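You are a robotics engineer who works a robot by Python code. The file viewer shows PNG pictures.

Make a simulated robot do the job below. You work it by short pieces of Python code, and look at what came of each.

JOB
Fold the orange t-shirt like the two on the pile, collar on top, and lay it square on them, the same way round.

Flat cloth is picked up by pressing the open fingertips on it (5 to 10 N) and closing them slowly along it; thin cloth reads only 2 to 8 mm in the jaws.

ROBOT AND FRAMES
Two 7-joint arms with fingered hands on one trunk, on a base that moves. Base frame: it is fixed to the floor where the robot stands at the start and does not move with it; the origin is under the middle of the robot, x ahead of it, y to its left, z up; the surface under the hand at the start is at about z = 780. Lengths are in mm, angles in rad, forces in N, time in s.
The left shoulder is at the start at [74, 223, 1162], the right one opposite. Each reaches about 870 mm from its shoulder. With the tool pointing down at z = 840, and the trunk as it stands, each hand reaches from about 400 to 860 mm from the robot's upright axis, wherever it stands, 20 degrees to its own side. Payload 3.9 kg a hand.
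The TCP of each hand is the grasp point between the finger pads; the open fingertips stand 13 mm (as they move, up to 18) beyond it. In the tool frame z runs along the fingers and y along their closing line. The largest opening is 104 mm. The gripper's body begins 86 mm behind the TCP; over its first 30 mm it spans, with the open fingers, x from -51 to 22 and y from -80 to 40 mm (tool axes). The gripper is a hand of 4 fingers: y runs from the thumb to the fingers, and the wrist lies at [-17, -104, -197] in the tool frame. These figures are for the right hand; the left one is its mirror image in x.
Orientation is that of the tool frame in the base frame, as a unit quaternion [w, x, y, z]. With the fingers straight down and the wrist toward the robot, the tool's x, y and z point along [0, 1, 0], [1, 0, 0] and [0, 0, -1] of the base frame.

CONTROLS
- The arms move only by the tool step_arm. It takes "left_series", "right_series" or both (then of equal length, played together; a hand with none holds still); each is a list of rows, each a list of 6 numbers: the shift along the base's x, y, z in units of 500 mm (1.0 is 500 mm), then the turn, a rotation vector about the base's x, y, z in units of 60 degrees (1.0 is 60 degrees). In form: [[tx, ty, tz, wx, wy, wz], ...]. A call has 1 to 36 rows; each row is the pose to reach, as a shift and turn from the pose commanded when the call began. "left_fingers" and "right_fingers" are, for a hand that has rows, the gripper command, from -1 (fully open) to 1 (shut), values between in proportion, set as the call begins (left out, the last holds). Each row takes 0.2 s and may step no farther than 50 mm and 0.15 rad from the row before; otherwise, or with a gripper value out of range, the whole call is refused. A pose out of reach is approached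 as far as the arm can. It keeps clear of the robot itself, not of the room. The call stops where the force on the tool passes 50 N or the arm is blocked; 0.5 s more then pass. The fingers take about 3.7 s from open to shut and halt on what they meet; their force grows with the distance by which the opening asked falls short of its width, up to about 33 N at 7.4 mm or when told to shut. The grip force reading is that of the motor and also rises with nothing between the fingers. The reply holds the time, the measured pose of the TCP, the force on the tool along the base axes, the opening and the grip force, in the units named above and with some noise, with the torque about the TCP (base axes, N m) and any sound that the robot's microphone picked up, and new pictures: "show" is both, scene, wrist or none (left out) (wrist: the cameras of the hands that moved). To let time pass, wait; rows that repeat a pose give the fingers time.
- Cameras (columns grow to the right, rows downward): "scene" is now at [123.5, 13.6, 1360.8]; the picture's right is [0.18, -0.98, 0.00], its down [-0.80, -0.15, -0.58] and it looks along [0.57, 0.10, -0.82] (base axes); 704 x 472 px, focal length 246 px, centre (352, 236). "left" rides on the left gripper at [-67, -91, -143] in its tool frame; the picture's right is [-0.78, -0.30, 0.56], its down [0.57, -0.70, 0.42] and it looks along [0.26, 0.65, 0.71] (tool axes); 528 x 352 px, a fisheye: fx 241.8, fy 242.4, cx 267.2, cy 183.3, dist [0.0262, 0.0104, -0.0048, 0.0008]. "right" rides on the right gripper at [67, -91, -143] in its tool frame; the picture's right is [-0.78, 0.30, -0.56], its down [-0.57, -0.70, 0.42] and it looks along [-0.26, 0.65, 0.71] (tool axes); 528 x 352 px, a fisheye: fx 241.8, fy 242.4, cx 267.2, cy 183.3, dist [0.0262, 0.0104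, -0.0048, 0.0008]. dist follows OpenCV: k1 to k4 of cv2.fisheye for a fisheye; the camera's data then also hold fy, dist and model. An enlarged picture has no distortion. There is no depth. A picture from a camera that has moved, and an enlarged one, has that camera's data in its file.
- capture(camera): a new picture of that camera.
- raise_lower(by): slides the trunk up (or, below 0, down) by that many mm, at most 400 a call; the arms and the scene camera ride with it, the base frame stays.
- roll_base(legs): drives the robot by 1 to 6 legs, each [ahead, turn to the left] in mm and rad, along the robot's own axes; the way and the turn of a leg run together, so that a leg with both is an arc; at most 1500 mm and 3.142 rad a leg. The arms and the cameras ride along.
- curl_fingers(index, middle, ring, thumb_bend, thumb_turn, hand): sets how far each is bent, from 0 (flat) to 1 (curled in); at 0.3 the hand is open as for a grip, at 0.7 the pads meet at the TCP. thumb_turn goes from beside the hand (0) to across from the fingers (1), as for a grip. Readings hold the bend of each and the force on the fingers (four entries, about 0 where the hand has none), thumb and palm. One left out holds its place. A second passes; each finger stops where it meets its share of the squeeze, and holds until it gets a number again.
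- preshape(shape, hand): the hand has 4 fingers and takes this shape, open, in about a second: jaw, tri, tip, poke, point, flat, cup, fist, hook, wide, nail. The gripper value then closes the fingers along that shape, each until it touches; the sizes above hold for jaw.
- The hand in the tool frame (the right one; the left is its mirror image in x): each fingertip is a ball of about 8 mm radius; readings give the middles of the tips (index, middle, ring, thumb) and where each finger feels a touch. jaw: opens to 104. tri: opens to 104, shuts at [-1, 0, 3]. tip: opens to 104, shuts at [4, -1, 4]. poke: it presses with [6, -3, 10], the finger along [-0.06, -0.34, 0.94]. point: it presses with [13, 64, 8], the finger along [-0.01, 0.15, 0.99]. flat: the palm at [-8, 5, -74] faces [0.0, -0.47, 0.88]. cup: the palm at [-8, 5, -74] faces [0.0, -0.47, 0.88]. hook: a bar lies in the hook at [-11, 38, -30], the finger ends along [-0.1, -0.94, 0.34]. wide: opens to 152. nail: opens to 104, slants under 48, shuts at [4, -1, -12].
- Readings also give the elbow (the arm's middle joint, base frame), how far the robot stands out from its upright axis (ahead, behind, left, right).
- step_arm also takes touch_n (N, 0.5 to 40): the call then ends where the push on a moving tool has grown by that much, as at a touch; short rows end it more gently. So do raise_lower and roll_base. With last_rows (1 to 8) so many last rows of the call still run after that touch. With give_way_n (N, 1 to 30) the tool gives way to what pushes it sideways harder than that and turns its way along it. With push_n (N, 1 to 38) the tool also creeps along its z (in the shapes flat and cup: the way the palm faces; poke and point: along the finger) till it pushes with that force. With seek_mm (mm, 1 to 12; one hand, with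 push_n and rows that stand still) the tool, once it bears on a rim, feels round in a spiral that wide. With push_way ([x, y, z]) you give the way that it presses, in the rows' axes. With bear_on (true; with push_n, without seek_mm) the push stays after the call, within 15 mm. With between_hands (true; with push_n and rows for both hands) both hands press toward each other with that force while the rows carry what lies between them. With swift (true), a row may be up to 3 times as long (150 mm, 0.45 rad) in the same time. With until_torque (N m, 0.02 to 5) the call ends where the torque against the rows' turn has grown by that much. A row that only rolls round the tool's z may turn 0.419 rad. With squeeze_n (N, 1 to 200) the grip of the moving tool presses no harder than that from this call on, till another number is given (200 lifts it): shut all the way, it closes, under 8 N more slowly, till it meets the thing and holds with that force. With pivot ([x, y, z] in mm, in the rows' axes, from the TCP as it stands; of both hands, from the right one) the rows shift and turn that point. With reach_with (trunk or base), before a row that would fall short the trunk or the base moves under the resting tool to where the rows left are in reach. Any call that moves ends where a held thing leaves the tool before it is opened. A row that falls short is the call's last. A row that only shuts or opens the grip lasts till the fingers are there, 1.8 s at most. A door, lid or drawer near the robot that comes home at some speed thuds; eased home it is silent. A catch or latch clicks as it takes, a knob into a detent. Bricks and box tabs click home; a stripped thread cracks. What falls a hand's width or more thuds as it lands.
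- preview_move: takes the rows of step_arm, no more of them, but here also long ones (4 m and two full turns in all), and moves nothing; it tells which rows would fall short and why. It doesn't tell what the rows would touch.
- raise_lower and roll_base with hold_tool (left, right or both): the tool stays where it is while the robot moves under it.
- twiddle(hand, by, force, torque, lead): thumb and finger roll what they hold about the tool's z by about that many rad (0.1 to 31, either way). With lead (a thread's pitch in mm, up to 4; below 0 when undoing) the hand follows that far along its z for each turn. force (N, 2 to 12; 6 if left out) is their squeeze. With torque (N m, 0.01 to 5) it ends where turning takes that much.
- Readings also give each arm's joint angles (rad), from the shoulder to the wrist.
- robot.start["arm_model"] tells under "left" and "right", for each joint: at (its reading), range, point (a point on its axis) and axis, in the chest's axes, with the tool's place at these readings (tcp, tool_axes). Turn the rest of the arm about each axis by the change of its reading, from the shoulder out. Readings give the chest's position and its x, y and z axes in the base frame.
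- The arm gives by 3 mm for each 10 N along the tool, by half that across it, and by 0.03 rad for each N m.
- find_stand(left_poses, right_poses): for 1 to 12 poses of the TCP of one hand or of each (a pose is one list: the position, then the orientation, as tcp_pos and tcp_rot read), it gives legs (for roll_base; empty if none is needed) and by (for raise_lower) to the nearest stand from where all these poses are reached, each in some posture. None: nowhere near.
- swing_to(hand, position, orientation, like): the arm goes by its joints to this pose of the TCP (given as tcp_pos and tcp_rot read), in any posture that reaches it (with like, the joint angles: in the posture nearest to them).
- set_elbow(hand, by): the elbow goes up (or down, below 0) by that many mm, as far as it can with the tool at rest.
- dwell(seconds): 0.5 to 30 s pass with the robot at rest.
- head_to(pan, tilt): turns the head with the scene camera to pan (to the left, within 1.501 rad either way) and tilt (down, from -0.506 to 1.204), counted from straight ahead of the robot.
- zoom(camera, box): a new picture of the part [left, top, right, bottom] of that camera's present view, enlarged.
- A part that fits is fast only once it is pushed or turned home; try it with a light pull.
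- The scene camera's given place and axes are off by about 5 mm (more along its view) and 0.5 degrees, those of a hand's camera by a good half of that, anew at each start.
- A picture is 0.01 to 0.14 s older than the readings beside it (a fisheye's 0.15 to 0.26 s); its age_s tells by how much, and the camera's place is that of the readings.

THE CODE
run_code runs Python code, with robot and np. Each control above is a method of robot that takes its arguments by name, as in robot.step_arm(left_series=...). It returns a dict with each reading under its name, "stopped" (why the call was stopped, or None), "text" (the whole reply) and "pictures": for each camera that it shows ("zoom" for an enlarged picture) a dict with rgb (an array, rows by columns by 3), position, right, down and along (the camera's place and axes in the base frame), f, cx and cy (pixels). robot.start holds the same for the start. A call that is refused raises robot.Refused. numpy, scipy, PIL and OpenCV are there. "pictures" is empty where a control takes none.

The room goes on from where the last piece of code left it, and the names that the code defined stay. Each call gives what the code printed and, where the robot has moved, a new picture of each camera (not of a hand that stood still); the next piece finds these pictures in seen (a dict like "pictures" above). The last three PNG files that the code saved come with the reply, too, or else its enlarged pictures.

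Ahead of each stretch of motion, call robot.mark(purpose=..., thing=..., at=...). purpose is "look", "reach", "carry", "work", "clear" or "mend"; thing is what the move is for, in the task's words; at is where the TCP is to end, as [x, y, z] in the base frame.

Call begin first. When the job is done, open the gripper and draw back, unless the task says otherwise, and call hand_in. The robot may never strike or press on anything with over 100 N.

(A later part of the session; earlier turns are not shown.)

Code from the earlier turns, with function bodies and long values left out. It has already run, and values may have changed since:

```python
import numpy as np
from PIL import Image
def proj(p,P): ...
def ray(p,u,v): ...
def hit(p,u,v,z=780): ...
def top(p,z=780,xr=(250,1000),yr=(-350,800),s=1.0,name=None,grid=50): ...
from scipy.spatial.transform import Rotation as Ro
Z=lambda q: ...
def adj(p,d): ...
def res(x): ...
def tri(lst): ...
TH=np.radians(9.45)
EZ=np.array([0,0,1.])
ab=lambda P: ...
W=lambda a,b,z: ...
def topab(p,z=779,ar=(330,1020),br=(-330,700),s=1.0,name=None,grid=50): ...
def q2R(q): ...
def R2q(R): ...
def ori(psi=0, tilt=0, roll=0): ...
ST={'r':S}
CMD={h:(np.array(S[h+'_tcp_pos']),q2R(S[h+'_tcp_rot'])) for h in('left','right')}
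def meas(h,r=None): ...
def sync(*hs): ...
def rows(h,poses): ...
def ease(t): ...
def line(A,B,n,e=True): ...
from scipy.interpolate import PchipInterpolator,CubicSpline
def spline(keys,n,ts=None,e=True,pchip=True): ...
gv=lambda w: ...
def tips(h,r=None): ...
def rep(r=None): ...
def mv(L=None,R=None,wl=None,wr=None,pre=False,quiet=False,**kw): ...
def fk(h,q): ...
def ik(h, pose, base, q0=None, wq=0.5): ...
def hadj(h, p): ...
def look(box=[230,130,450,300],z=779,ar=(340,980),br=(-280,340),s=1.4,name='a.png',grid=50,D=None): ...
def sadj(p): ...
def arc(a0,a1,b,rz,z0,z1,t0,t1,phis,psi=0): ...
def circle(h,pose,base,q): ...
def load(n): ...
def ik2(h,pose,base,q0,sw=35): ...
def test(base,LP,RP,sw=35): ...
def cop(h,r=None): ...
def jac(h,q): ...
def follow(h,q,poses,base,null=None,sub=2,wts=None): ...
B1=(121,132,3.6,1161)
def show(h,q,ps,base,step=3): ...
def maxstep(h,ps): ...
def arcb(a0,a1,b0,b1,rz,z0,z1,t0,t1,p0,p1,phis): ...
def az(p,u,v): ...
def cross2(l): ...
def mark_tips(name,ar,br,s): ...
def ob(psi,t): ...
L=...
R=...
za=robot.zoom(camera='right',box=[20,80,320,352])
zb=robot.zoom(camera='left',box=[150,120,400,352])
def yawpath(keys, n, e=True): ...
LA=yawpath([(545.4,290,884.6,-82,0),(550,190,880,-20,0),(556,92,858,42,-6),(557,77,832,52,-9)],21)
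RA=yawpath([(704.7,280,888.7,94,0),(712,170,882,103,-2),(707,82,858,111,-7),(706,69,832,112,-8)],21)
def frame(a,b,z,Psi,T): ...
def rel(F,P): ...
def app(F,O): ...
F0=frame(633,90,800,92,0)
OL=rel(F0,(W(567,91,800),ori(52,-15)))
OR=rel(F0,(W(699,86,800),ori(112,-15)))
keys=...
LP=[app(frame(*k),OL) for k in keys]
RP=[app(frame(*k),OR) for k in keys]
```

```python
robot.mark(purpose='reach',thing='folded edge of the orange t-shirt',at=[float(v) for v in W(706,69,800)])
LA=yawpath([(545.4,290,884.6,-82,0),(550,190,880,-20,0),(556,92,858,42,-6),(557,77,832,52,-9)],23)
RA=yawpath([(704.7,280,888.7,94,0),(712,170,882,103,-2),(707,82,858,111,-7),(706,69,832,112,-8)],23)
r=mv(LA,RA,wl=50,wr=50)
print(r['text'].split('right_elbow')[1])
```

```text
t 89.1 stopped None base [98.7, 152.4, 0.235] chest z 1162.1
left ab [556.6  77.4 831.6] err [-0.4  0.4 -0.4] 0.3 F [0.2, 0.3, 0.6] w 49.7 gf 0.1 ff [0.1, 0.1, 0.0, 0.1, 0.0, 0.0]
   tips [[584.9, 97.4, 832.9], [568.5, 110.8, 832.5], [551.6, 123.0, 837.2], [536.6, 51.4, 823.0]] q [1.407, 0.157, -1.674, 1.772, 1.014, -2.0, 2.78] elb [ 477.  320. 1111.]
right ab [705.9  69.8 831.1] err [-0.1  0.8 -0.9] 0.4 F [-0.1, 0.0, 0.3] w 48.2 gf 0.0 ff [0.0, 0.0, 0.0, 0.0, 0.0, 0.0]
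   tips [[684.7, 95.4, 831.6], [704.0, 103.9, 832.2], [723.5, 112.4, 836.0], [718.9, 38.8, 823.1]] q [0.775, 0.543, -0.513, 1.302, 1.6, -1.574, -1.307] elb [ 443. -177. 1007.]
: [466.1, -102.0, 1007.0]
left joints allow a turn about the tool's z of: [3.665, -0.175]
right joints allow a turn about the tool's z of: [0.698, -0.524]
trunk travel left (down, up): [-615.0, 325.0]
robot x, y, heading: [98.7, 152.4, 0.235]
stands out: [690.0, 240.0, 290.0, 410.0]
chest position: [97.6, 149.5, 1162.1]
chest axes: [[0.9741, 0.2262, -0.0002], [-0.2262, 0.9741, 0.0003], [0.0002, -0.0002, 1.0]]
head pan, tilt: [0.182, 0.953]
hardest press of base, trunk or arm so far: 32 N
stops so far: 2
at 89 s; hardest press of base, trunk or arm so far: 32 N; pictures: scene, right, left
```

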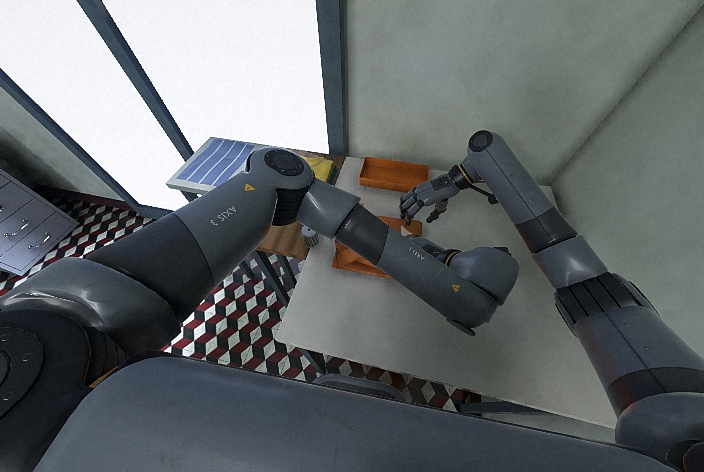

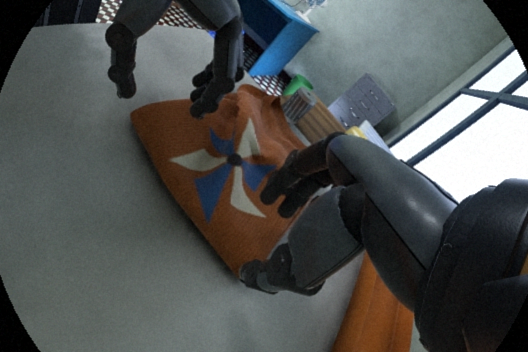

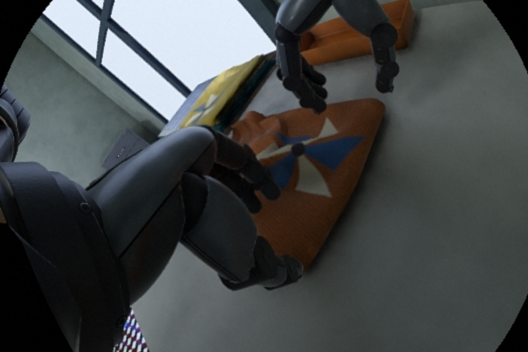

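```python
ar,br=(490,770),(0,250)
rv=hadj('right',seen['right']); lv=hadj('left',seen['left'])
P,e=tri([(rv,235,159),(lv,298,149)]); print('star',np.round(ab(P),1),e)
topab(rv,z=788,ar=ar,br=br,s=2.5,grid=20,name='b.png'); mark_tips('b.png',ar,br,2.5)
topab(lv,z=788,ar=ar,br=br,s=2.5,grid=20,name='c.png'); mark_tips('c.png',ar,br,2.5)
q=robot.zoom(camera='right',box=[110,60,330,290]); Image.fromarray(Z(q)['rgb']).save('a.png')
```

```text
star [639.  107.7 820.1] [1.0, 1.0]
at 89 s; hardest press of base, trunk or arm so far: 32 N; pictures: b.png, c.png, a.png
```

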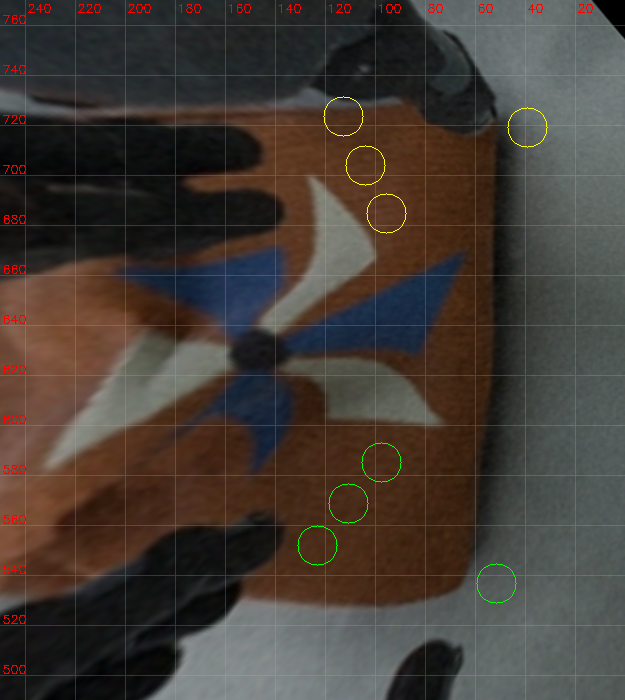

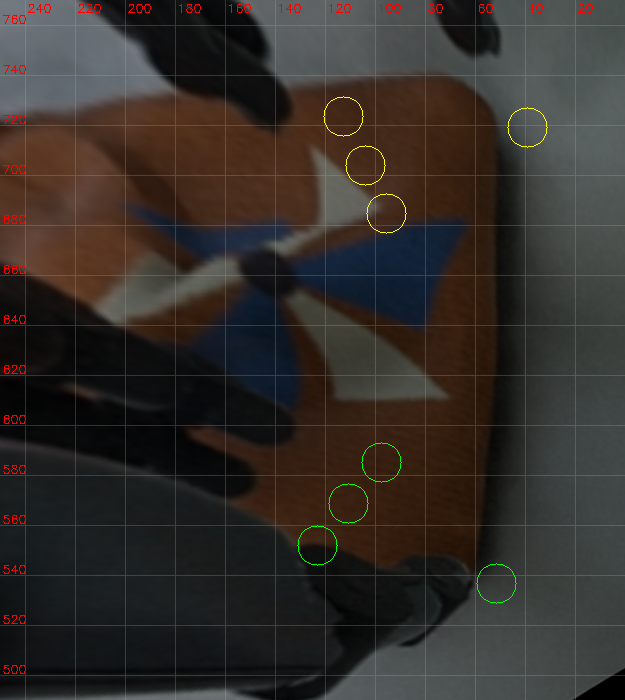

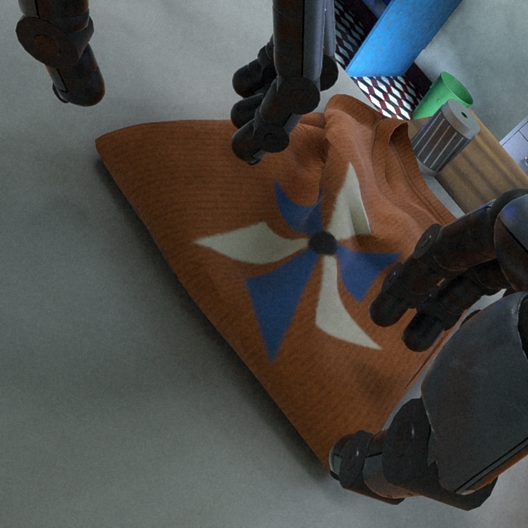

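```python
PL=(W(558,77,805),ori(52,-8)); PR=(W(705,69,805),ori(112,-8))
r=mv(line(CMD['left'],PL,4),line(CMD['right'],PR,4),quiet=True); rep(r)
r=mv([PL]*6,[PR]*6,push_n=7); print(cop('left'),cop('right'),r.get('left_touch'),r.get('right_touch'))
za=robot.zoom(camera='right',box=[110,80,330,300]); zb=robot.zoom(camera='left',box=[200,70,430,300])
```

```text
t 90.3 stopped None base [98.7, 152.4, 0.235] chest z 1162.1
left ab [557.5  77.1 804.5] err [-0.5  0.1 -0.5] 0.3 F [0.3, 0.3, 0.4] w 49.7 gf 0.2 ff [0.0, 0.0, 0.0, 0.1, 0.1, 0.0]
   tips [[585.9, 97.1, 805.0], [569.6, 110.5, 804.7], [552.8, 122.8, 809.5], [537.4, 51.0, 796.6]] q [1.428, 0.134, -1.745, 1.726, 1.04, -1.902, 2.8] elb [ 477.  313. 1113.]
right ab [704.9  69.8 804.6] err [-0.1  0.8 -0.4] 0.5 F [0.1, -0.1, 0.1] w 48.2 gf 0.1 ff [0.0, 0.0, 0.0, 0.1, 0.0, 0.1]
   tips [[683.7, 95.4, 805.1], [703.0, 103.8, 805.7], [722.5, 112.4, 809.6], [717.9, 38.8, 796.6]] q [0.759, 0.52, -0.532, 1.253, 1.581, -1.546, -1.358] elb [ 440. -172. 1001.]
t 92.0 stopped None base [98.7, 152.4, 0.235] chest z 1162.1
left ab [557.8  77.8 797.2] err [-0.2  0.8 -7.8] 0.4 F [-1.0, -0.2, 6.9] w 49.9 gf 0.1 ff [0.0, 0.0, 0.0, 0.0, 4.9, 0.0]
   tips [[586.2, 97.8, 797.7], [569.9, 111.2, 797.4], [553.1, 123.4, 802.1], [537.7, 51.7, 789.4]] q [1.415, 0.129, -1.758, 1.71, 1.026, -1.888, 2.798] elb [ 476.  312. 1109.]
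right ab [704.9  70.9 797.9] err [-0.1  1.9 -7.1] 0.2 F [0.9, -0.7, 6.0] w 49.9 gf 0.0 ff [0.0, 0.0, 0.0, 0.0, 4.6, 0.0]
   tips [[683.9, 98.5, 798.8], [702.1, 105.9, 798.4], [722.5, 113.5, 802.6], [717.8, 39.9, 790.1]] q [0.764, 0.508, -0.541, 1.229, 1.571, -1.538, -1.37] elb [ 440. -169. 1000.]
[-13.8 -21.2] [  4.9 -21.1] [None, None, None, [-3.9, -37.4, 12.5]] [None, None, None, [3.7, -39.2, 13.0]]
at 92 s; hardest press of base, trunk or arm so far: 32 N; pictures: scene, right, left, 160_zoom.png, 161_zoom.png
```

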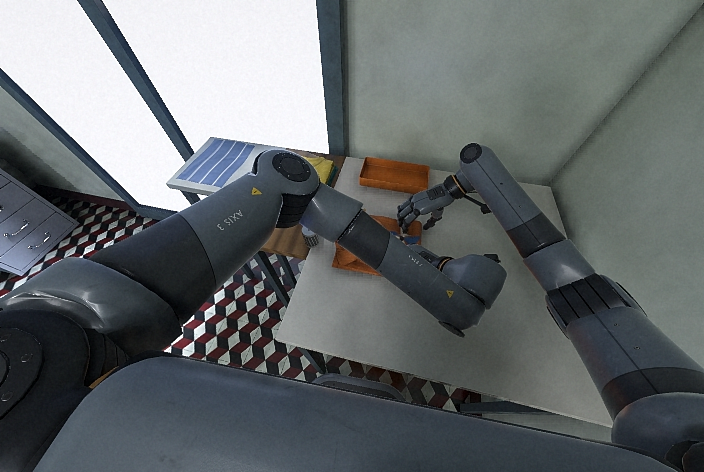

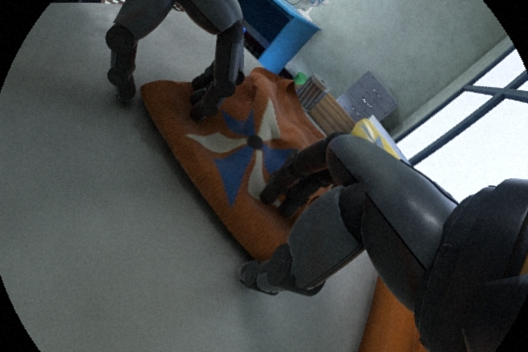

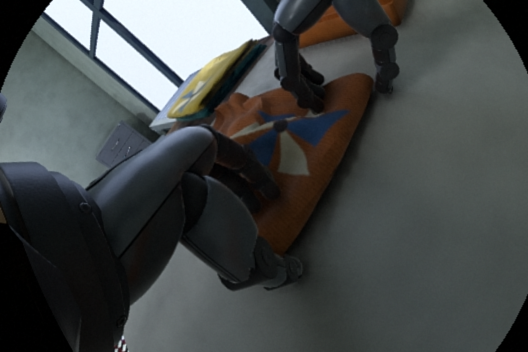

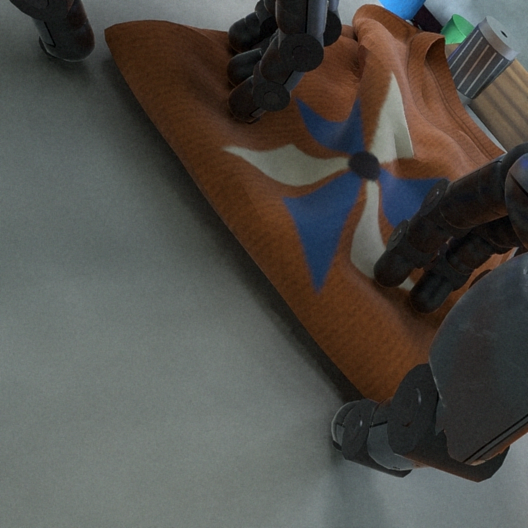

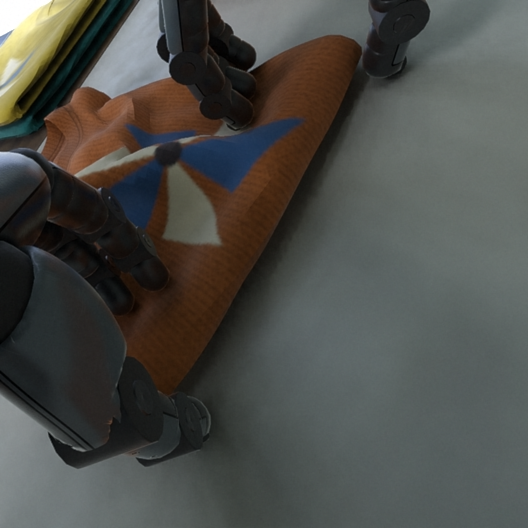

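```python
dl=np.array([np.cos(np.radians(52)),np.sin(np.radians(52))])*20; dr=np.array([np.cos(np.radians(112)),np.sin(np.radians(112))])*20
L=line(CMD['left'],(W(558+dl[0],77+dl[1],805),ori(52,-12)),8,e=False); R=line(CMD['right'],(W(705+dr[0],69+dr[1],805),ori(112,-12)),8,e=False)
r=mv(L+[L[-1]]*3,R+[R[-1]]*3,wl=0,wr=0,push_n=7,squeeze_n=18)
print(r['left_fingertips'],r['right_fingertips'])
za=robot.zoom(camera='right',box=[110,60,340,300]); zb=robot.zoom(camera='left',box=[200,60,430,300])
```

```text
t 94.7 stopped None base [98.7, 152.4, 0.235] chest z 1162.1
left ab [571.2  94.6 798.7] err [ 0.9  1.8 -6.3] 0.1 F [1.7, 1.7, 7.4] w 0.0 gf 18.2 ff [0.0, 0.0, 0.0, 0.1, 0.1, 0.0]
   tips [[580.6, 94.2, 796.0], [566.4, 107.0, 795.7], [549.0, 115.1, 797.5], [561.4, 84.2, 791.0]] q [1.428, 0.133, -1.796, 1.696, 1.004, -1.916, 2.789] elb [ 477.  313. 1112.]
right ab [696.8  90.9 798.9] err [-0.7  3.4 -6.1] 0.1 F [-1.7, 0.3, 7.6] w 0.5 gf 18.1 ff [0.0, 0.0, 0.0, 0.1, 0.0, 0.0]
   tips [[688.3, 93.7, 794.6], [703.8, 103.0, 796.3], [723.9, 103.6, 798.0], [701.8, 76.8, 792.5]] q [0.749, 0.478, -0.522, 1.225, 1.606, -1.531, -1.375] elb [ 438. -162.  994.]
[[-7.7, 4.8, 3.8], [11.4, 6.0, 4.4], [30.1, 2.1, 1.7], [1.3, -15.5, 4.6]] [[6.8, 4.7, 5.4], [-11.0, 7.9, 4.3], [-29.9, 1.4, 1.2], [0.6, -16.0, 3.1]]
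at 95 s; hardest press of base, trunk or arm so far: 32 N; pictures: scene, right, left, 164_zoom.png, 165_zoom.png
```

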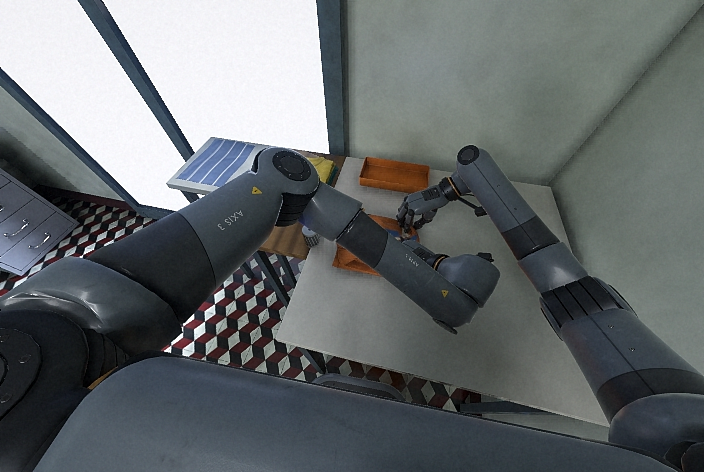

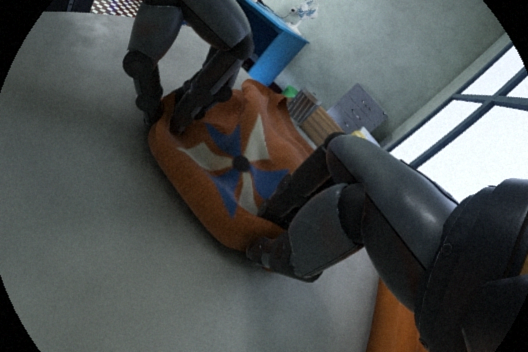

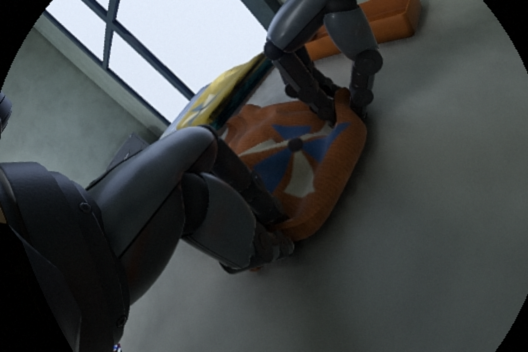

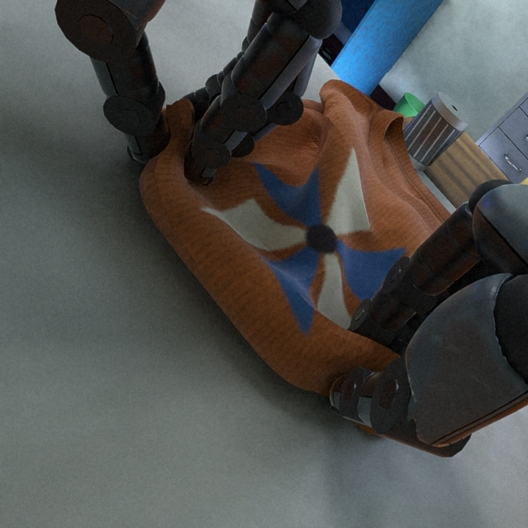

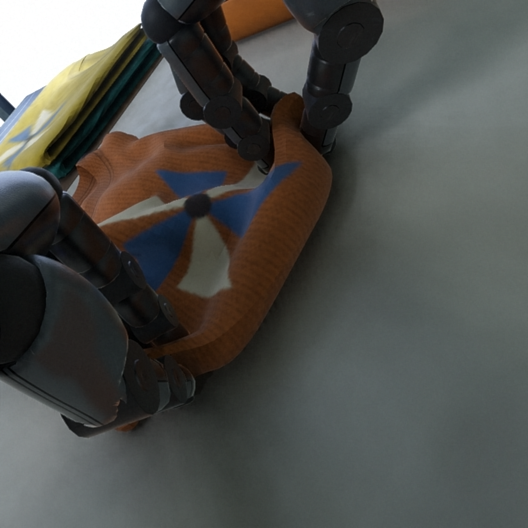

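```python
for h in('left','right'):
    CMD[h]=(np.r_[CMD[h][0][:2],meas(h)[0][2]-3.5],CMD[h][1])
F0=frame(634,92,799,92,0)
OL=rel(F0,(W(568,94,799),ori(52,-12))); OR=rel(F0,(W(700,90,799),ori(112,-12)))
def fpath(keys,n,e=0.5):
    K=np.array(keys,float); d=np.linalg.norm(np.diff(K[:,:3],axis=0),axis=1)+2*np.abs(np.diff(K[:,3]))+2*np.abs(np.diff(K[:,4]))+1e-3
    f=PchipInterpolator(np.r_[0,np.cumsum(d)]/d.sum(),K); Ls=[];Rs=[]
    for i in range(1,n+1):
        t=i/n; t=e*ease(t)+(1-e)*t; F=frame(*f(t)); Ls.append(app(F,OL)); Rs.append(app(F,OR))
    return Ls,Rs
L,R=fpath([(634,92,799,92,0),(634,97,870,92,5),(636,112,960,86,10),(648,155,1045,70,10),(690,250,1090,45,0)],24,e=0.7)
print(maxstep('left',L),maxstep('right',R))
robot.mark(purpose='carry',thing='folded orange t-shirt to the pile',at=[float(v) for v in W(730,400,830)])
pv=mv(L,R,pre=True)
if 'every row is in reach' in pv['text']:
    r=mv(L,R)
    q=robot.zoom(camera='scene',box=[240,40,480,260])
```

```text
(np.float64(25.3), 0.069) (np.float64(22.1), 0.069)
every row is in reach
left fingertips at the last pose, as now bent (base frame): [[595.0, 398.0, 1086.0], [592.0, 416.0, 1087.0], [583.0, 433.0, 1089.0], [574.0, 401.0, 1082.0]]
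right fingertips at the last pose, as now bent (base frame): [[685.0, 327.0, 1086.0], [703.0, 324.0, 1087.0], [720.0, 314.0, 1089.0], [685.0, 306.0, 1083.0]]
t 100.0 stopped None base [98.7, 152.4, 0.235] chest z 1162.3
left ab [ 647.   301.3 1089.6] err [ 0.6  1.6 -0.4] 0.2 F [0.5, -0.1, -0.1] w 0.0 gf 17.8 ff [0.0, 0.0, 0.0, 0.0, 0.1, 0.0]
   tips [[651.1, 294.8, 1086.0], [651.8, 312.5, 1087.0], [645.5, 330.1, 1089.5], [633.0, 301.0, 1082.8]] q [1.688, 1.492, -1.504, 2.456, 0.941, -1.223, 1.545] elb [ 315.  603. 1277.]
right ab [ 733.3  202.5 1089.2] err [-0.3  2.1 -0.8] 0.3 F [0.0, 0.1, -0.2] w 0.0 gf 18.1 ff [0.0, 0.0, 0.0, 0.0, 0.1, 0.1]
   tips [[727.4, 207.8, 1085.8], [745.8, 204.1, 1086.2], [759.9, 191.2, 1088.8], [727.8, 188.0, 1082.0]] q [1.031, 0.522, -0.496, 1.735, 1.178, -1.346, -0.014] elb [ 485. -150. 1068.]
at 100 s; hardest press of base, trunk or arm so far: 32 N; pictures: scene, right, left, 169_zoom.png
```

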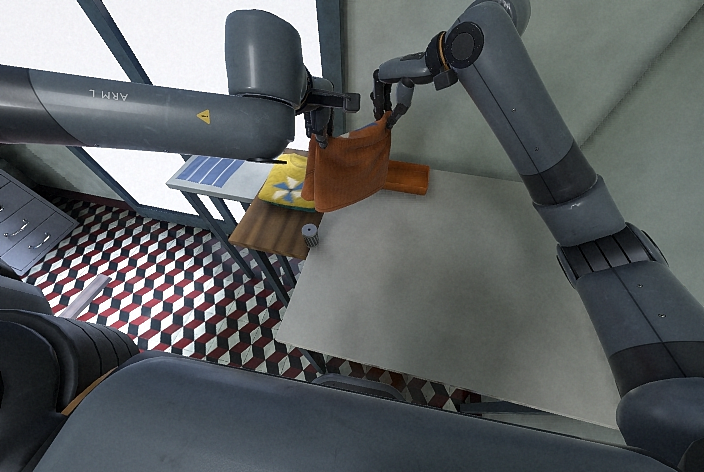

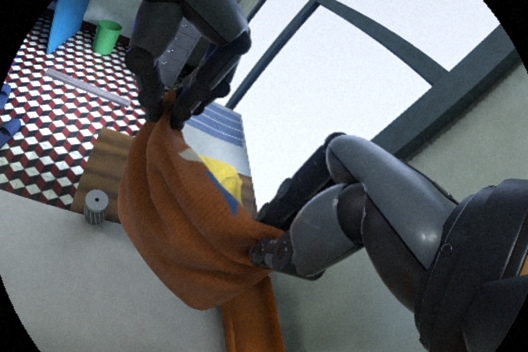

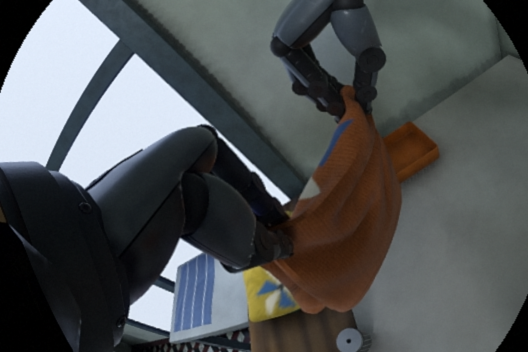

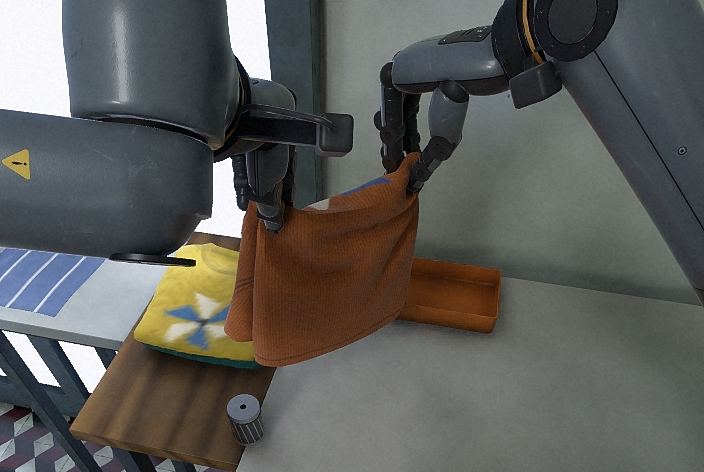

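```python
sz=sadj(Z(q)); rv=hadj('right',seen['right']); lv=hadj('left',seen['left'])
Fn=frame(690,252,1089.5,45,0)
for n,l in {'hemL':[(sz,259,363),(lv,346,311)],'hemR':[(sz,399,315),(rv,203,309)],'topL':[(sz,226,334),(lv,303,309)]}.items():
    P,e=tri(l); print(n,np.round(ab(P),1),e,'rel',np.round(Fn[1].inv().apply(P-Fn[0])))
zb=robot.zoom(camera='left',box=[240,150,420,330]); za=robot.zoom(camera='right',box=[100,110,320,330])
```

```text
hemL [629.7 329.7 886.6] [2.3, 2.3] rel [  12.   98. -203.]
hemR [783.2 188.4 855.4] [2.8, 2.8] rel [  21. -111. -234.]
topL [649.1 378.7 906.4] [1.8, 1.8] rel [  61.  118. -183.]
at 102 s; hardest press of base, trunk or arm so far: 32 N; pictures: 171_zoom.png, 172_zoom.png
```

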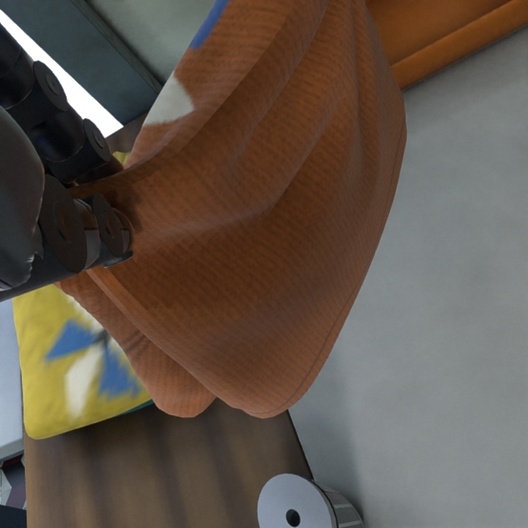

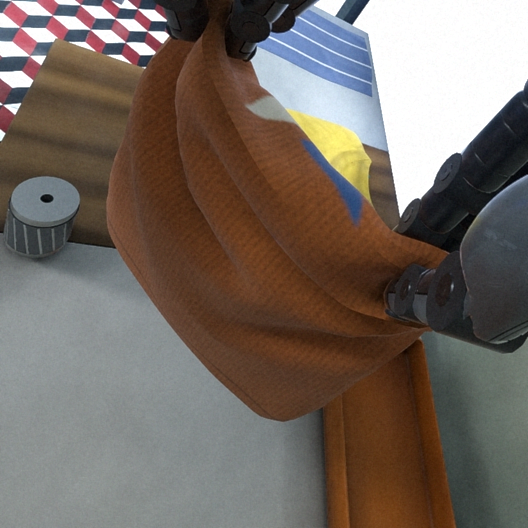

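```python
s_=sadj(load('053_scene')) if False else None
import glob
names_=sorted(glob.glob('pics/*_scene.json')); print(names_[-12:])
s93=sadj(load([n for n in names_ if int(n[5:8])>=118][0][5:-5]))
topab(s93,z=807,ar=(660,980),br=(330,620),s=2.2,grid=20,name='a.png')
topab(sz,z=807,ar=(660,980),br=(330,620),s=2.2,grid=20,name='b.png')
K1=[(690,250,1090,45,0),(780,375,1090,20,-20),(870,452,1080,4,-38),(905,464,1062,1,-44)]
L,R=fpath(K1,20,e=0.8); print(maxstep('left',L),maxstep('right',R))
K2=[(905,464,1062,1,-44),(898,464,1022,1,-44),(868,464,972,1,-42),(812,464,912,1,-38),(766,464,864,1,-32),(738,464,838,1,-25)]
L2,R2=fpath(K2,14,e=0.5)
pv=mv(L+L2,R+R2,pre=True)
```

```text
['pics/121_scene.json', 'pics/125_scene.json', 'pics/129_scene.json', 'pics/136_scene.json', 'pics/141_scene.json', 'pics/147_scene.json', 'pics/152_scene.json', 'pics/154_scene.json', 'pics/156_scene.json', 'pics/162_scene.json', 'pics/166_scene.json', 'pics/170_scene.json']
(np.float64(24.9), 0.078) (np.float64(19.1), 0.078)
every row is in reach
left fingertips at the last pose, as now bent (base frame): [[645.0, 638.0, 836.0], [654.0, 653.0, 842.0], [657.0, 671.0, 848.0], [635.0, 654.0, 828.0]]
right fingertips at the last pose, as now bent (base frame): [[660.0, 523.0, 833.0], [671.0, 509.0, 837.0], [674.0, 491.0, 840.0], [651.0, 506.0, 823.0]]
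at 102 s; hardest press of base, trunk or arm so far: 32 N; pictures: scene, a.png, b.png
```

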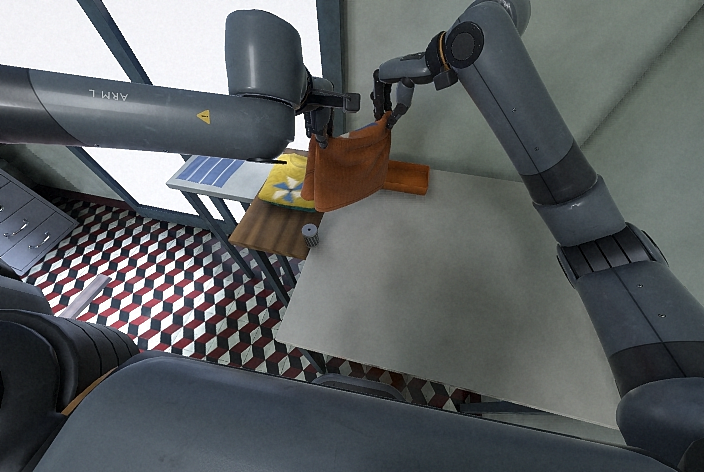

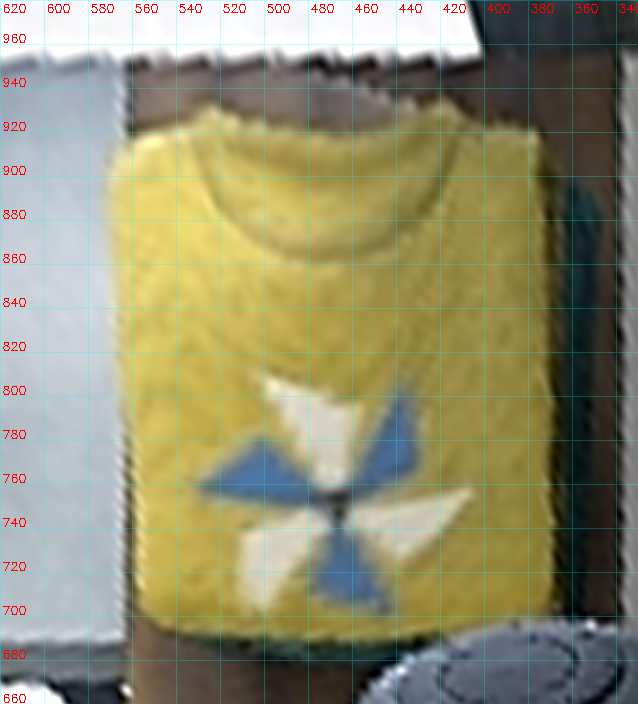

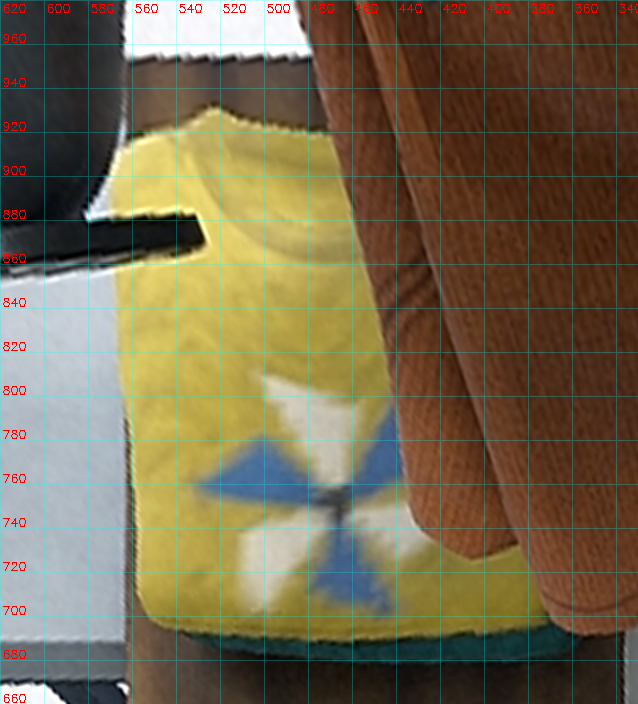

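```python
K1=[(690,250,1090,45,0),(780,378,1092,20,-20),(870,460,1084,5,-38),(905,472,1062,2.4,-44)]
L,R=fpath(K1,20,e=0.9)
r=mv(L,R)
q=robot.zoom(camera='scene',box=[200,50,400,230])
```

```text
t 108.6 stopped None base [98.7, 152.4, 0.235] chest z 1162.2
left ab [ 905.6  539.7 1064. ] err [ 0.3  1.8 -1. ] 0.4 F [0.2, -0.6, 0.2] w 0.0 gf 17.3 ff [0.0, 0.0, 0.0, 0.0, 0.0, 0.1]
   tips [[907.0, 532.1, 1061.4], [916.6, 543.9, 1070.3], [918.6, 561.9, 1077.3], [902.5, 549.3, 1052.1]] q [1.127, 1.203, -1.356, 1.089, 0.559, 0.473, 0.597] elb [ 366.  591. 1158.]
right ab [ 904.7  407.6 1059.3] err [0.  1.6 0.3] 0.4 F [-0.2, 0.5, -0.2] w 0.0 gf 17.8 ff [0.1, 0.0, 0.1, 0.1, 0.1, 0.0]
   tips [[906.4, 415.6, 1056.6], [915.8, 400.5, 1064.1], [913.8, 381.1, 1066.5], [900.3, 398.2, 1045.6]] q [1.566, -0.148, -1.813, 0.358, -0.082, -0.602, 1.929] elb [ 463.   79. 1129.]
at 109 s; hardest press of base, trunk or arm so far: 32 N; pictures: scene, right, left, 176_zoom.png
```

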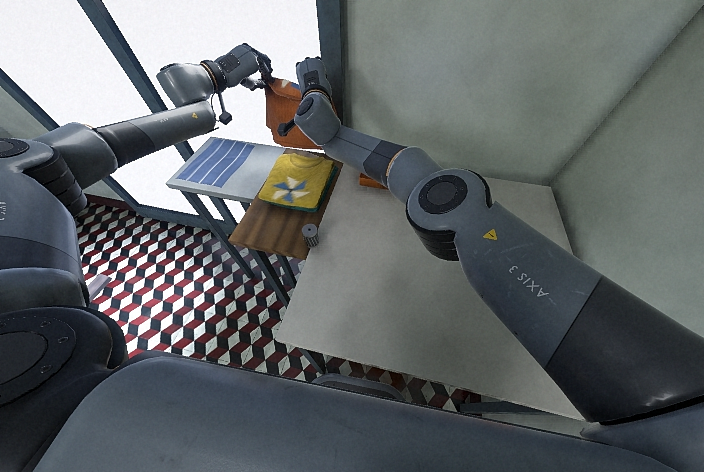

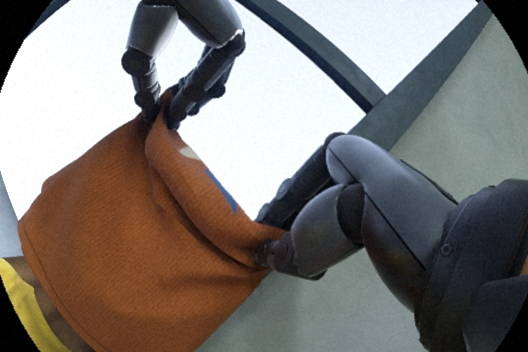

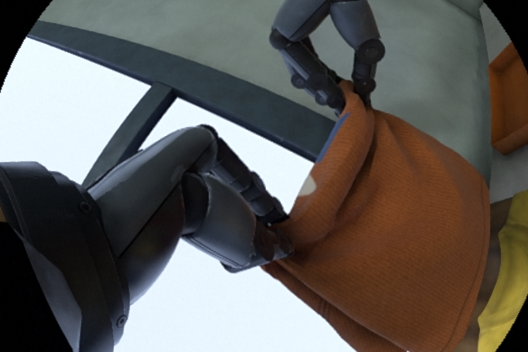

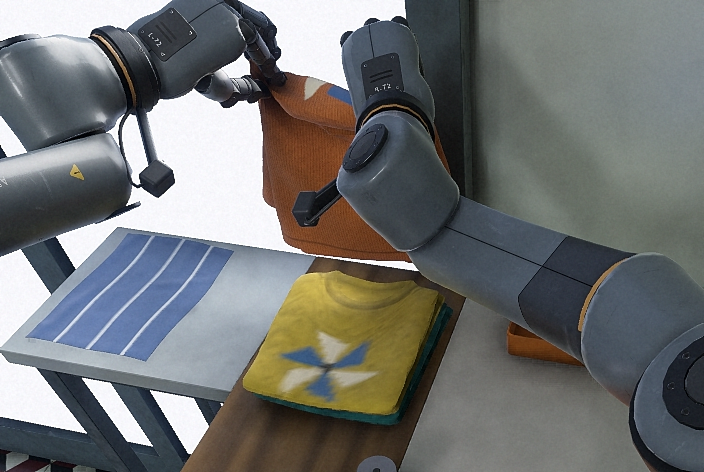

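```python
sz=sadj(Z(q)); rv=hadj('right',seen['right']); lv=hadj('left',seen['left'])
P,e=tri([(sz,287,243),(rv,18,226)]); print('hemL',np.round(ab(P)),e)
rc=np.array([(18,226),(24,255),(38,283),(58,312),(80,334),(100,351)],float); lc=np.array([(484,178),(490,205),(490,240),(483,280),(472,315),(456,351)],float)
def dense(c): t=np.linspace(0,len(c)-1,120); return np.c_[np.interp(t,range(len(c)),c[:,0]),np.interp(t,range(len(c)),c[:,1])]
for uv in [(305,253),(335,257),(365,260),(400,261)]:
    for nm,v,c in(('r',rv,rc),('l',lv,lc)):
        best=min((tri([(sz,*uv),(v,*w)]) for w in dense(c)),key=lambda t:t[1][0]); print(uv,nm,np.round(ab(best[0])),best[1])
for w in lc[:4]:
    best=min((tri([(lv,*w),(rv,*u)]) for u in dense(rc)),key=lambda t:t[1][0]); print(w,np.round(ab(best[0])),best[1])
```

```text
hemL [932. 592. 840.] [2.6, 2.6]
(305, 253) r [945. 574. 817.] [0.0, 0.0]
(305, 253) l [928. 564. 830.] [0.1, 0.1]
(335, 257) r [930. 522. 829.] [0.2, 0.2]
(335, 257) l [920. 516. 837.] [0.1, 0.1]
(365, 260) r [936. 483. 826.] [0.2, 0.2]
(365, 260) l [920. 475. 839.] [0.1, 0.1]
(400, 261) r [955. 440. 819.] [0.1, 0.1]
(400, 261) l [923. 427. 843.] [0.1, 0.1]
[484. 178.] [867. 425. 915.] [3.7, 3.7]
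[490. 205.] [882. 435. 892.] [0.0, 0.0]
[490. 240.] [822. 500. 949.] [0.0, 0.0]
[483. 280.] [855. 511. 911.] [0.1, 0.1]
at 109 s; hardest press of base, trunk or arm so far: 32 N; pictures: none, as the robot has not moved
```

```python
def hit_a(p,u,v,a):
    o=ab(p['position']); d=ab(ray(p,u,v)); return np.round(o+d*(a-o[0])/d[0])
for a in (920,935,950): print(a,'R corner',hit_a(lv,484,180,a),hit_a(lv,489,200,a),'L corner',hit_a(rv,18,226,a),hit_a(sz,287,243,a))
zb=robot.zoom(camera='left',box=[400,110,528,260]); za=robot.zoom(camera='right',box=[0,150,130,300])
```

```text
920 R corner [920. 381. 868.] [920. 401. 855.] L corner [920. 584. 853.] [920. 582. 848.]
935 R corner [935. 367. 854.] [935. 389. 840.] L corner [935. 597. 838.] [935. 592. 836.]
950 R corner [950. 354. 839.] [950. 377. 824.] L corner [950. 609. 823.] [950. 601. 825.]
at 109 s; hardest press of base, trunk or arm so far: 32 N; pictures: 178_zoom.png, 179_zoom.png
```

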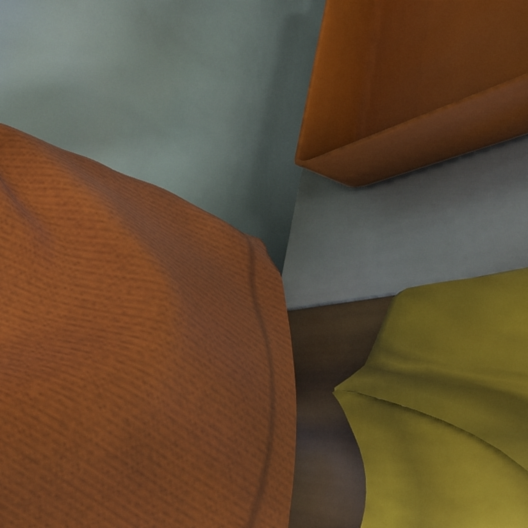

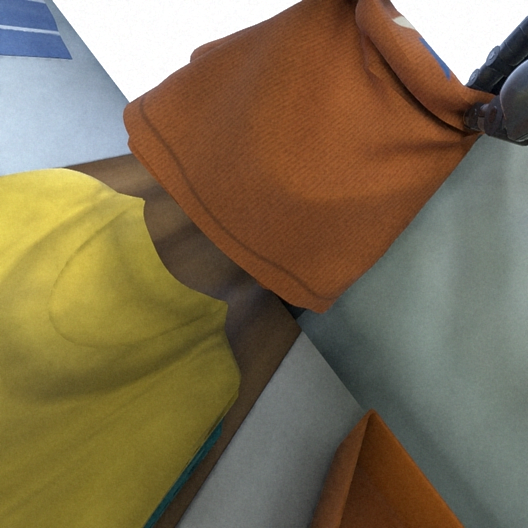

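```python
lz=hadj('left',Z(zb)); rz=hadj('right',Z(za))
for n,l in {'hemR':[(lz,262,241),(rz,324,313)],'hemL':[(sz,284,236),(rz,124,115)],'hemL2':[(sz,300,251),(rz,129,143)],'ypeakR':[(lz,334,390),(rz,226,302),(sz,414,282)],'ypeakL':[(rz,143,199),(sz,331,270)]}.items():
    P,e=tri(l); print(n,np.round(ab(P),1),e)
```

```text
hemR [931.5 366.2 860.5] [2.1, 2.1]
hemL [897.6 566.9 873.5] [2.3, 2.3]
hemL2 [933.  572.5 828. ] [1.4, 1.4]
ypeakR [943.  419.5 802. ] [2.7, 5.0, 3.8]
ypeakL [945.5 537.  796.8] [3.8, 3.8]
at 109 s; hardest press of base, trunk or arm so far: 32 N; pictures: none, as the robot has not moved
```

```python
K2=[(905,472,1062,2.4,-44),(901,472,1033,2.4,-44),(878,471,998,2.4,-43),(835,469,949,2.4,-40),(787,467,897,2.4,-34),(752,465.5,860,2.4,-27),(741,465,845,2.4,-24)]
L,R=fpath(K2,20,e=0.6); print(maxstep('left',L),maxstep('right',R))
r=mv(L,R)
q=robot.zoom(camera='scene',box=[230,120,370,240]); za=robot.zoom(camera='right',box=[90,50,330,290]); zb=robot.zoom(camera='left',box=[200,50,440,290])
```

```text
(np.float64(18.3), 0.032) (np.float64(18.3), 0.032)
t 113.4 stopped None base [98.7, 152.4, 0.235] chest z 1161.8
left ab [742.3 532.7 847.3] err [0.2 1.7 0.6] 0.2 F [0.5, 0.0, 0.8] w 0.0 gf 17.8 ff [0.0, 0.1, 0.1, 0.1, 0.1, 0.1]
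   tips [[742.8, 524.8, 843.7], [754.3, 536.6, 849.4], [759.1, 555.0, 855.0], [735.4, 542.1, 837.0]] q [0.597, 1.41, -1.18, 1.567, 0.642, 0.33, 0.419] elb [ 266.  635. 1123.]
right ab [739.8 400.4 844.1] err [-0.1  1.4  0.8] 0.5 F [1.2, 0.4, 2.7] w 0.0 gf 17.8 ff [0.0, 0.1, 0.0, 0.1, 0.0, 0.0]
   tips [[740.5, 408.4, 840.9], [750.8, 392.7, 844.7], [750.8, 374.0, 848.2], [731.1, 390.8, 832.9]] q [1.349, 0.03, -1.843, 1.086, -0.003, -1.035, 1.925] elb [ 481.   16. 1082.]
at 114 s; hardest press of base, trunk or arm so far: 32 N; pictures: scene, right, left, 181_zoom.png, 182_zoom.png, 183_zoom.png
```

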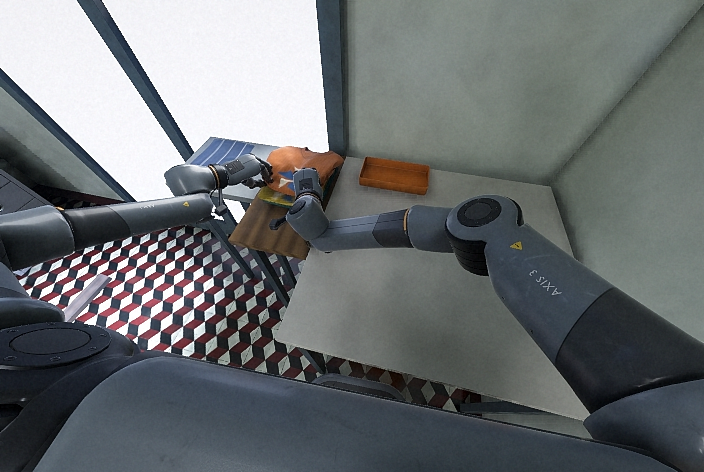

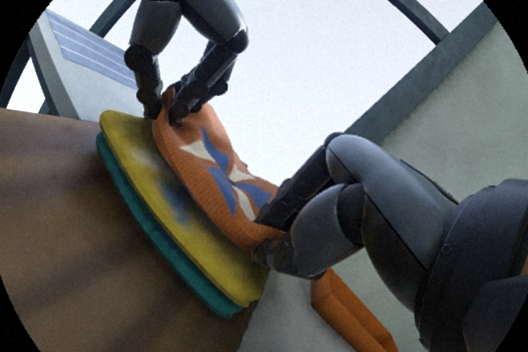

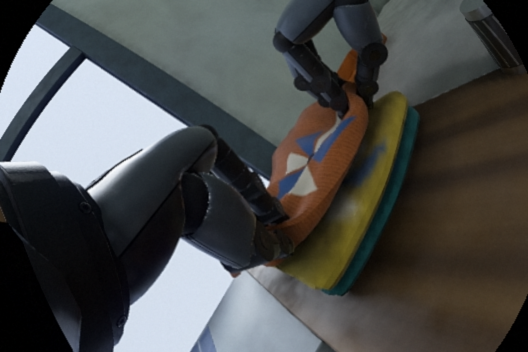

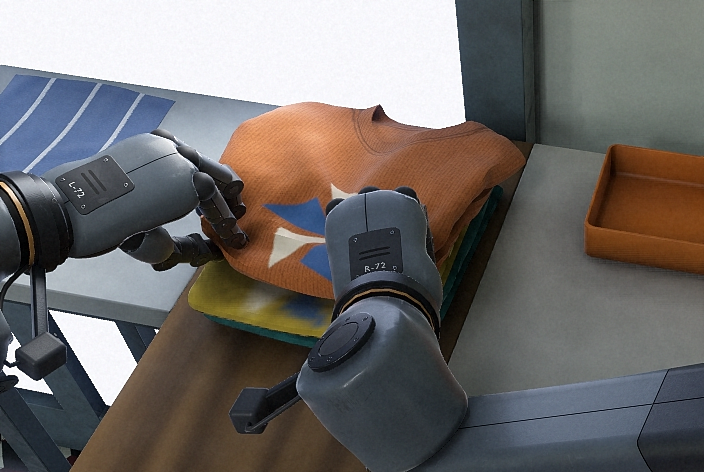

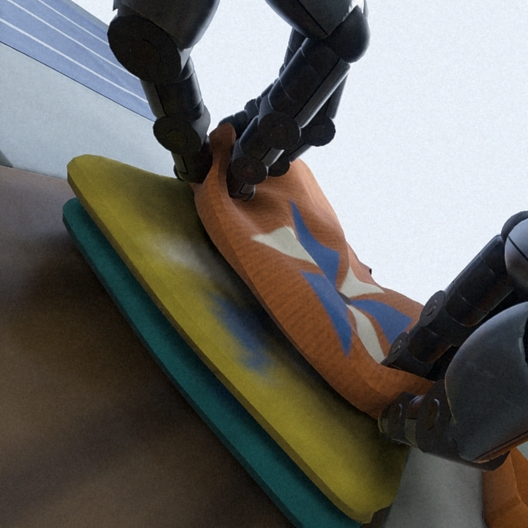

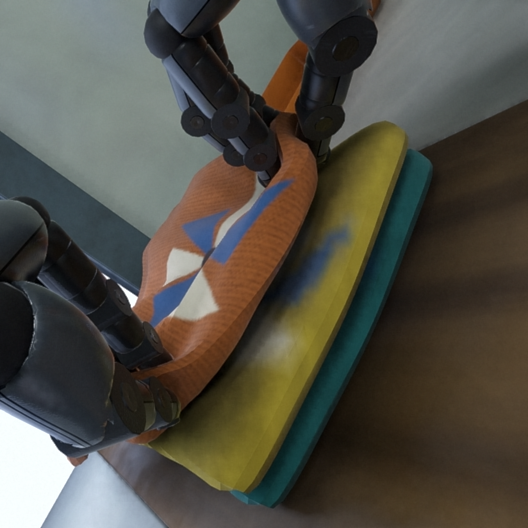

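```python
sz=sadj(Z(q)); rz=hadj('right',Z(za)); lz=hadj('left',Z(zb))
topab(sz,z=830,ar=(640,1000),br=(300,640),s=2.2,grid=20,name='a.png')
print('star',[np.round(ab(v),1) if i==0 else v for i,v in enumerate(tri([(rz,345,296),(lz,207,258)]))])
print('ycornerL',[np.round(ab(v),1) if i==0 else v for i,v in enumerate(tri([(rz,72,162),(lz,238,488),(sz,190,300)]))])
print('ycornerR',[np.round(ab(v),1) if i==0 else v for i,v in enumerate(tri([(rz,372,515),(lz,400,128)]))])
print(r['right_touch'] if 'right_touch' in r else None)
```

```text
star [array([768.2, 452.6, 838.9]), [2.6, 2.6]]
ycornerL [array([697.7, 550. , 813.1]), [2.7, 3.1, 1.4]]
ycornerR [array([701.6, 375.1, 810.4]), [3.0, 3.0]]
None
at 114 s; hardest press of base, trunk or arm so far: 32 N; pictures: a.png
```

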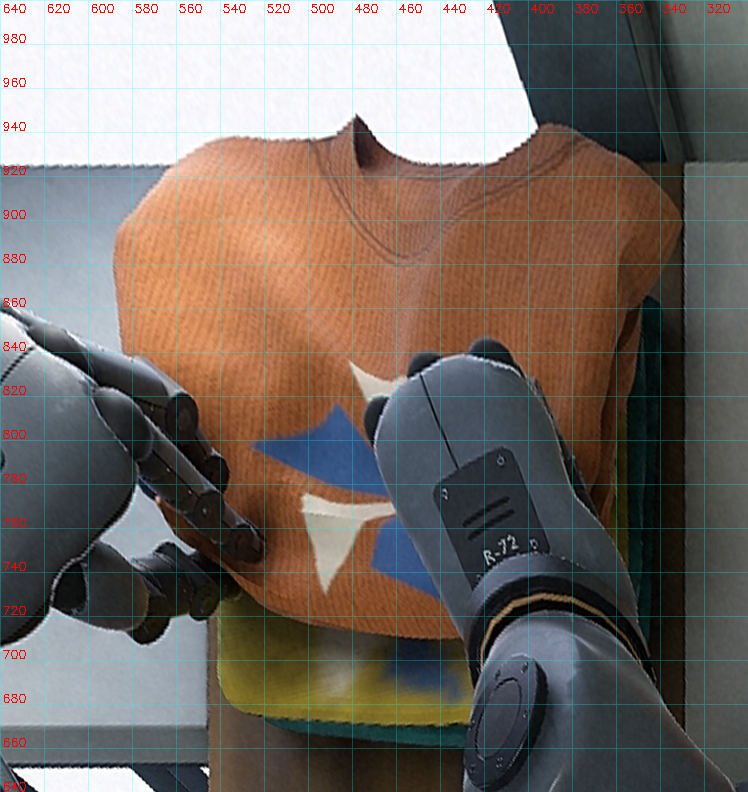

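```python
q=robot.zoom(camera='scene',box=[255,135,355,200]); sz2=sadj(Z(q))
for zz in (815,830,850):
    print(zz,[np.round(ab(hit(sz,u,v,zz)))[:2].tolist() for u,v in((222,155),(240,122),(305,102),(379,105),(472,121),(526,161),(492,186))])
za2=robot.zoom(camera='right',box=[170,80,290,230]); zb2=robot.zoom(camera='left',box=[220,80,340,290])
```

```text
815 [[866.0, 598.0], [914.0, 602.0], [956.0, 556.0], [967.0, 488.0], [964.0, 397.0], [920.0, 336.0], [881.0, 356.0]]
830 [[849.0, 586.0], [895.0, 590.0], [936.0, 545.0], [947.0, 478.0], [944.0, 391.0], [902.0, 330.0], [864.0, 350.0]]
850 [[826.0, 569.0], [871.0, 573.0], [910.0, 530.0], [921.0, 466.0], [918.0, 382.0], [877.0, 324.0], [840.0, 342.0]]
at 116 s; hardest press of base, trunk or arm so far: 32 N; pictures: 185_zoom.png, 186_zoom.png, 187_zoom.png
```

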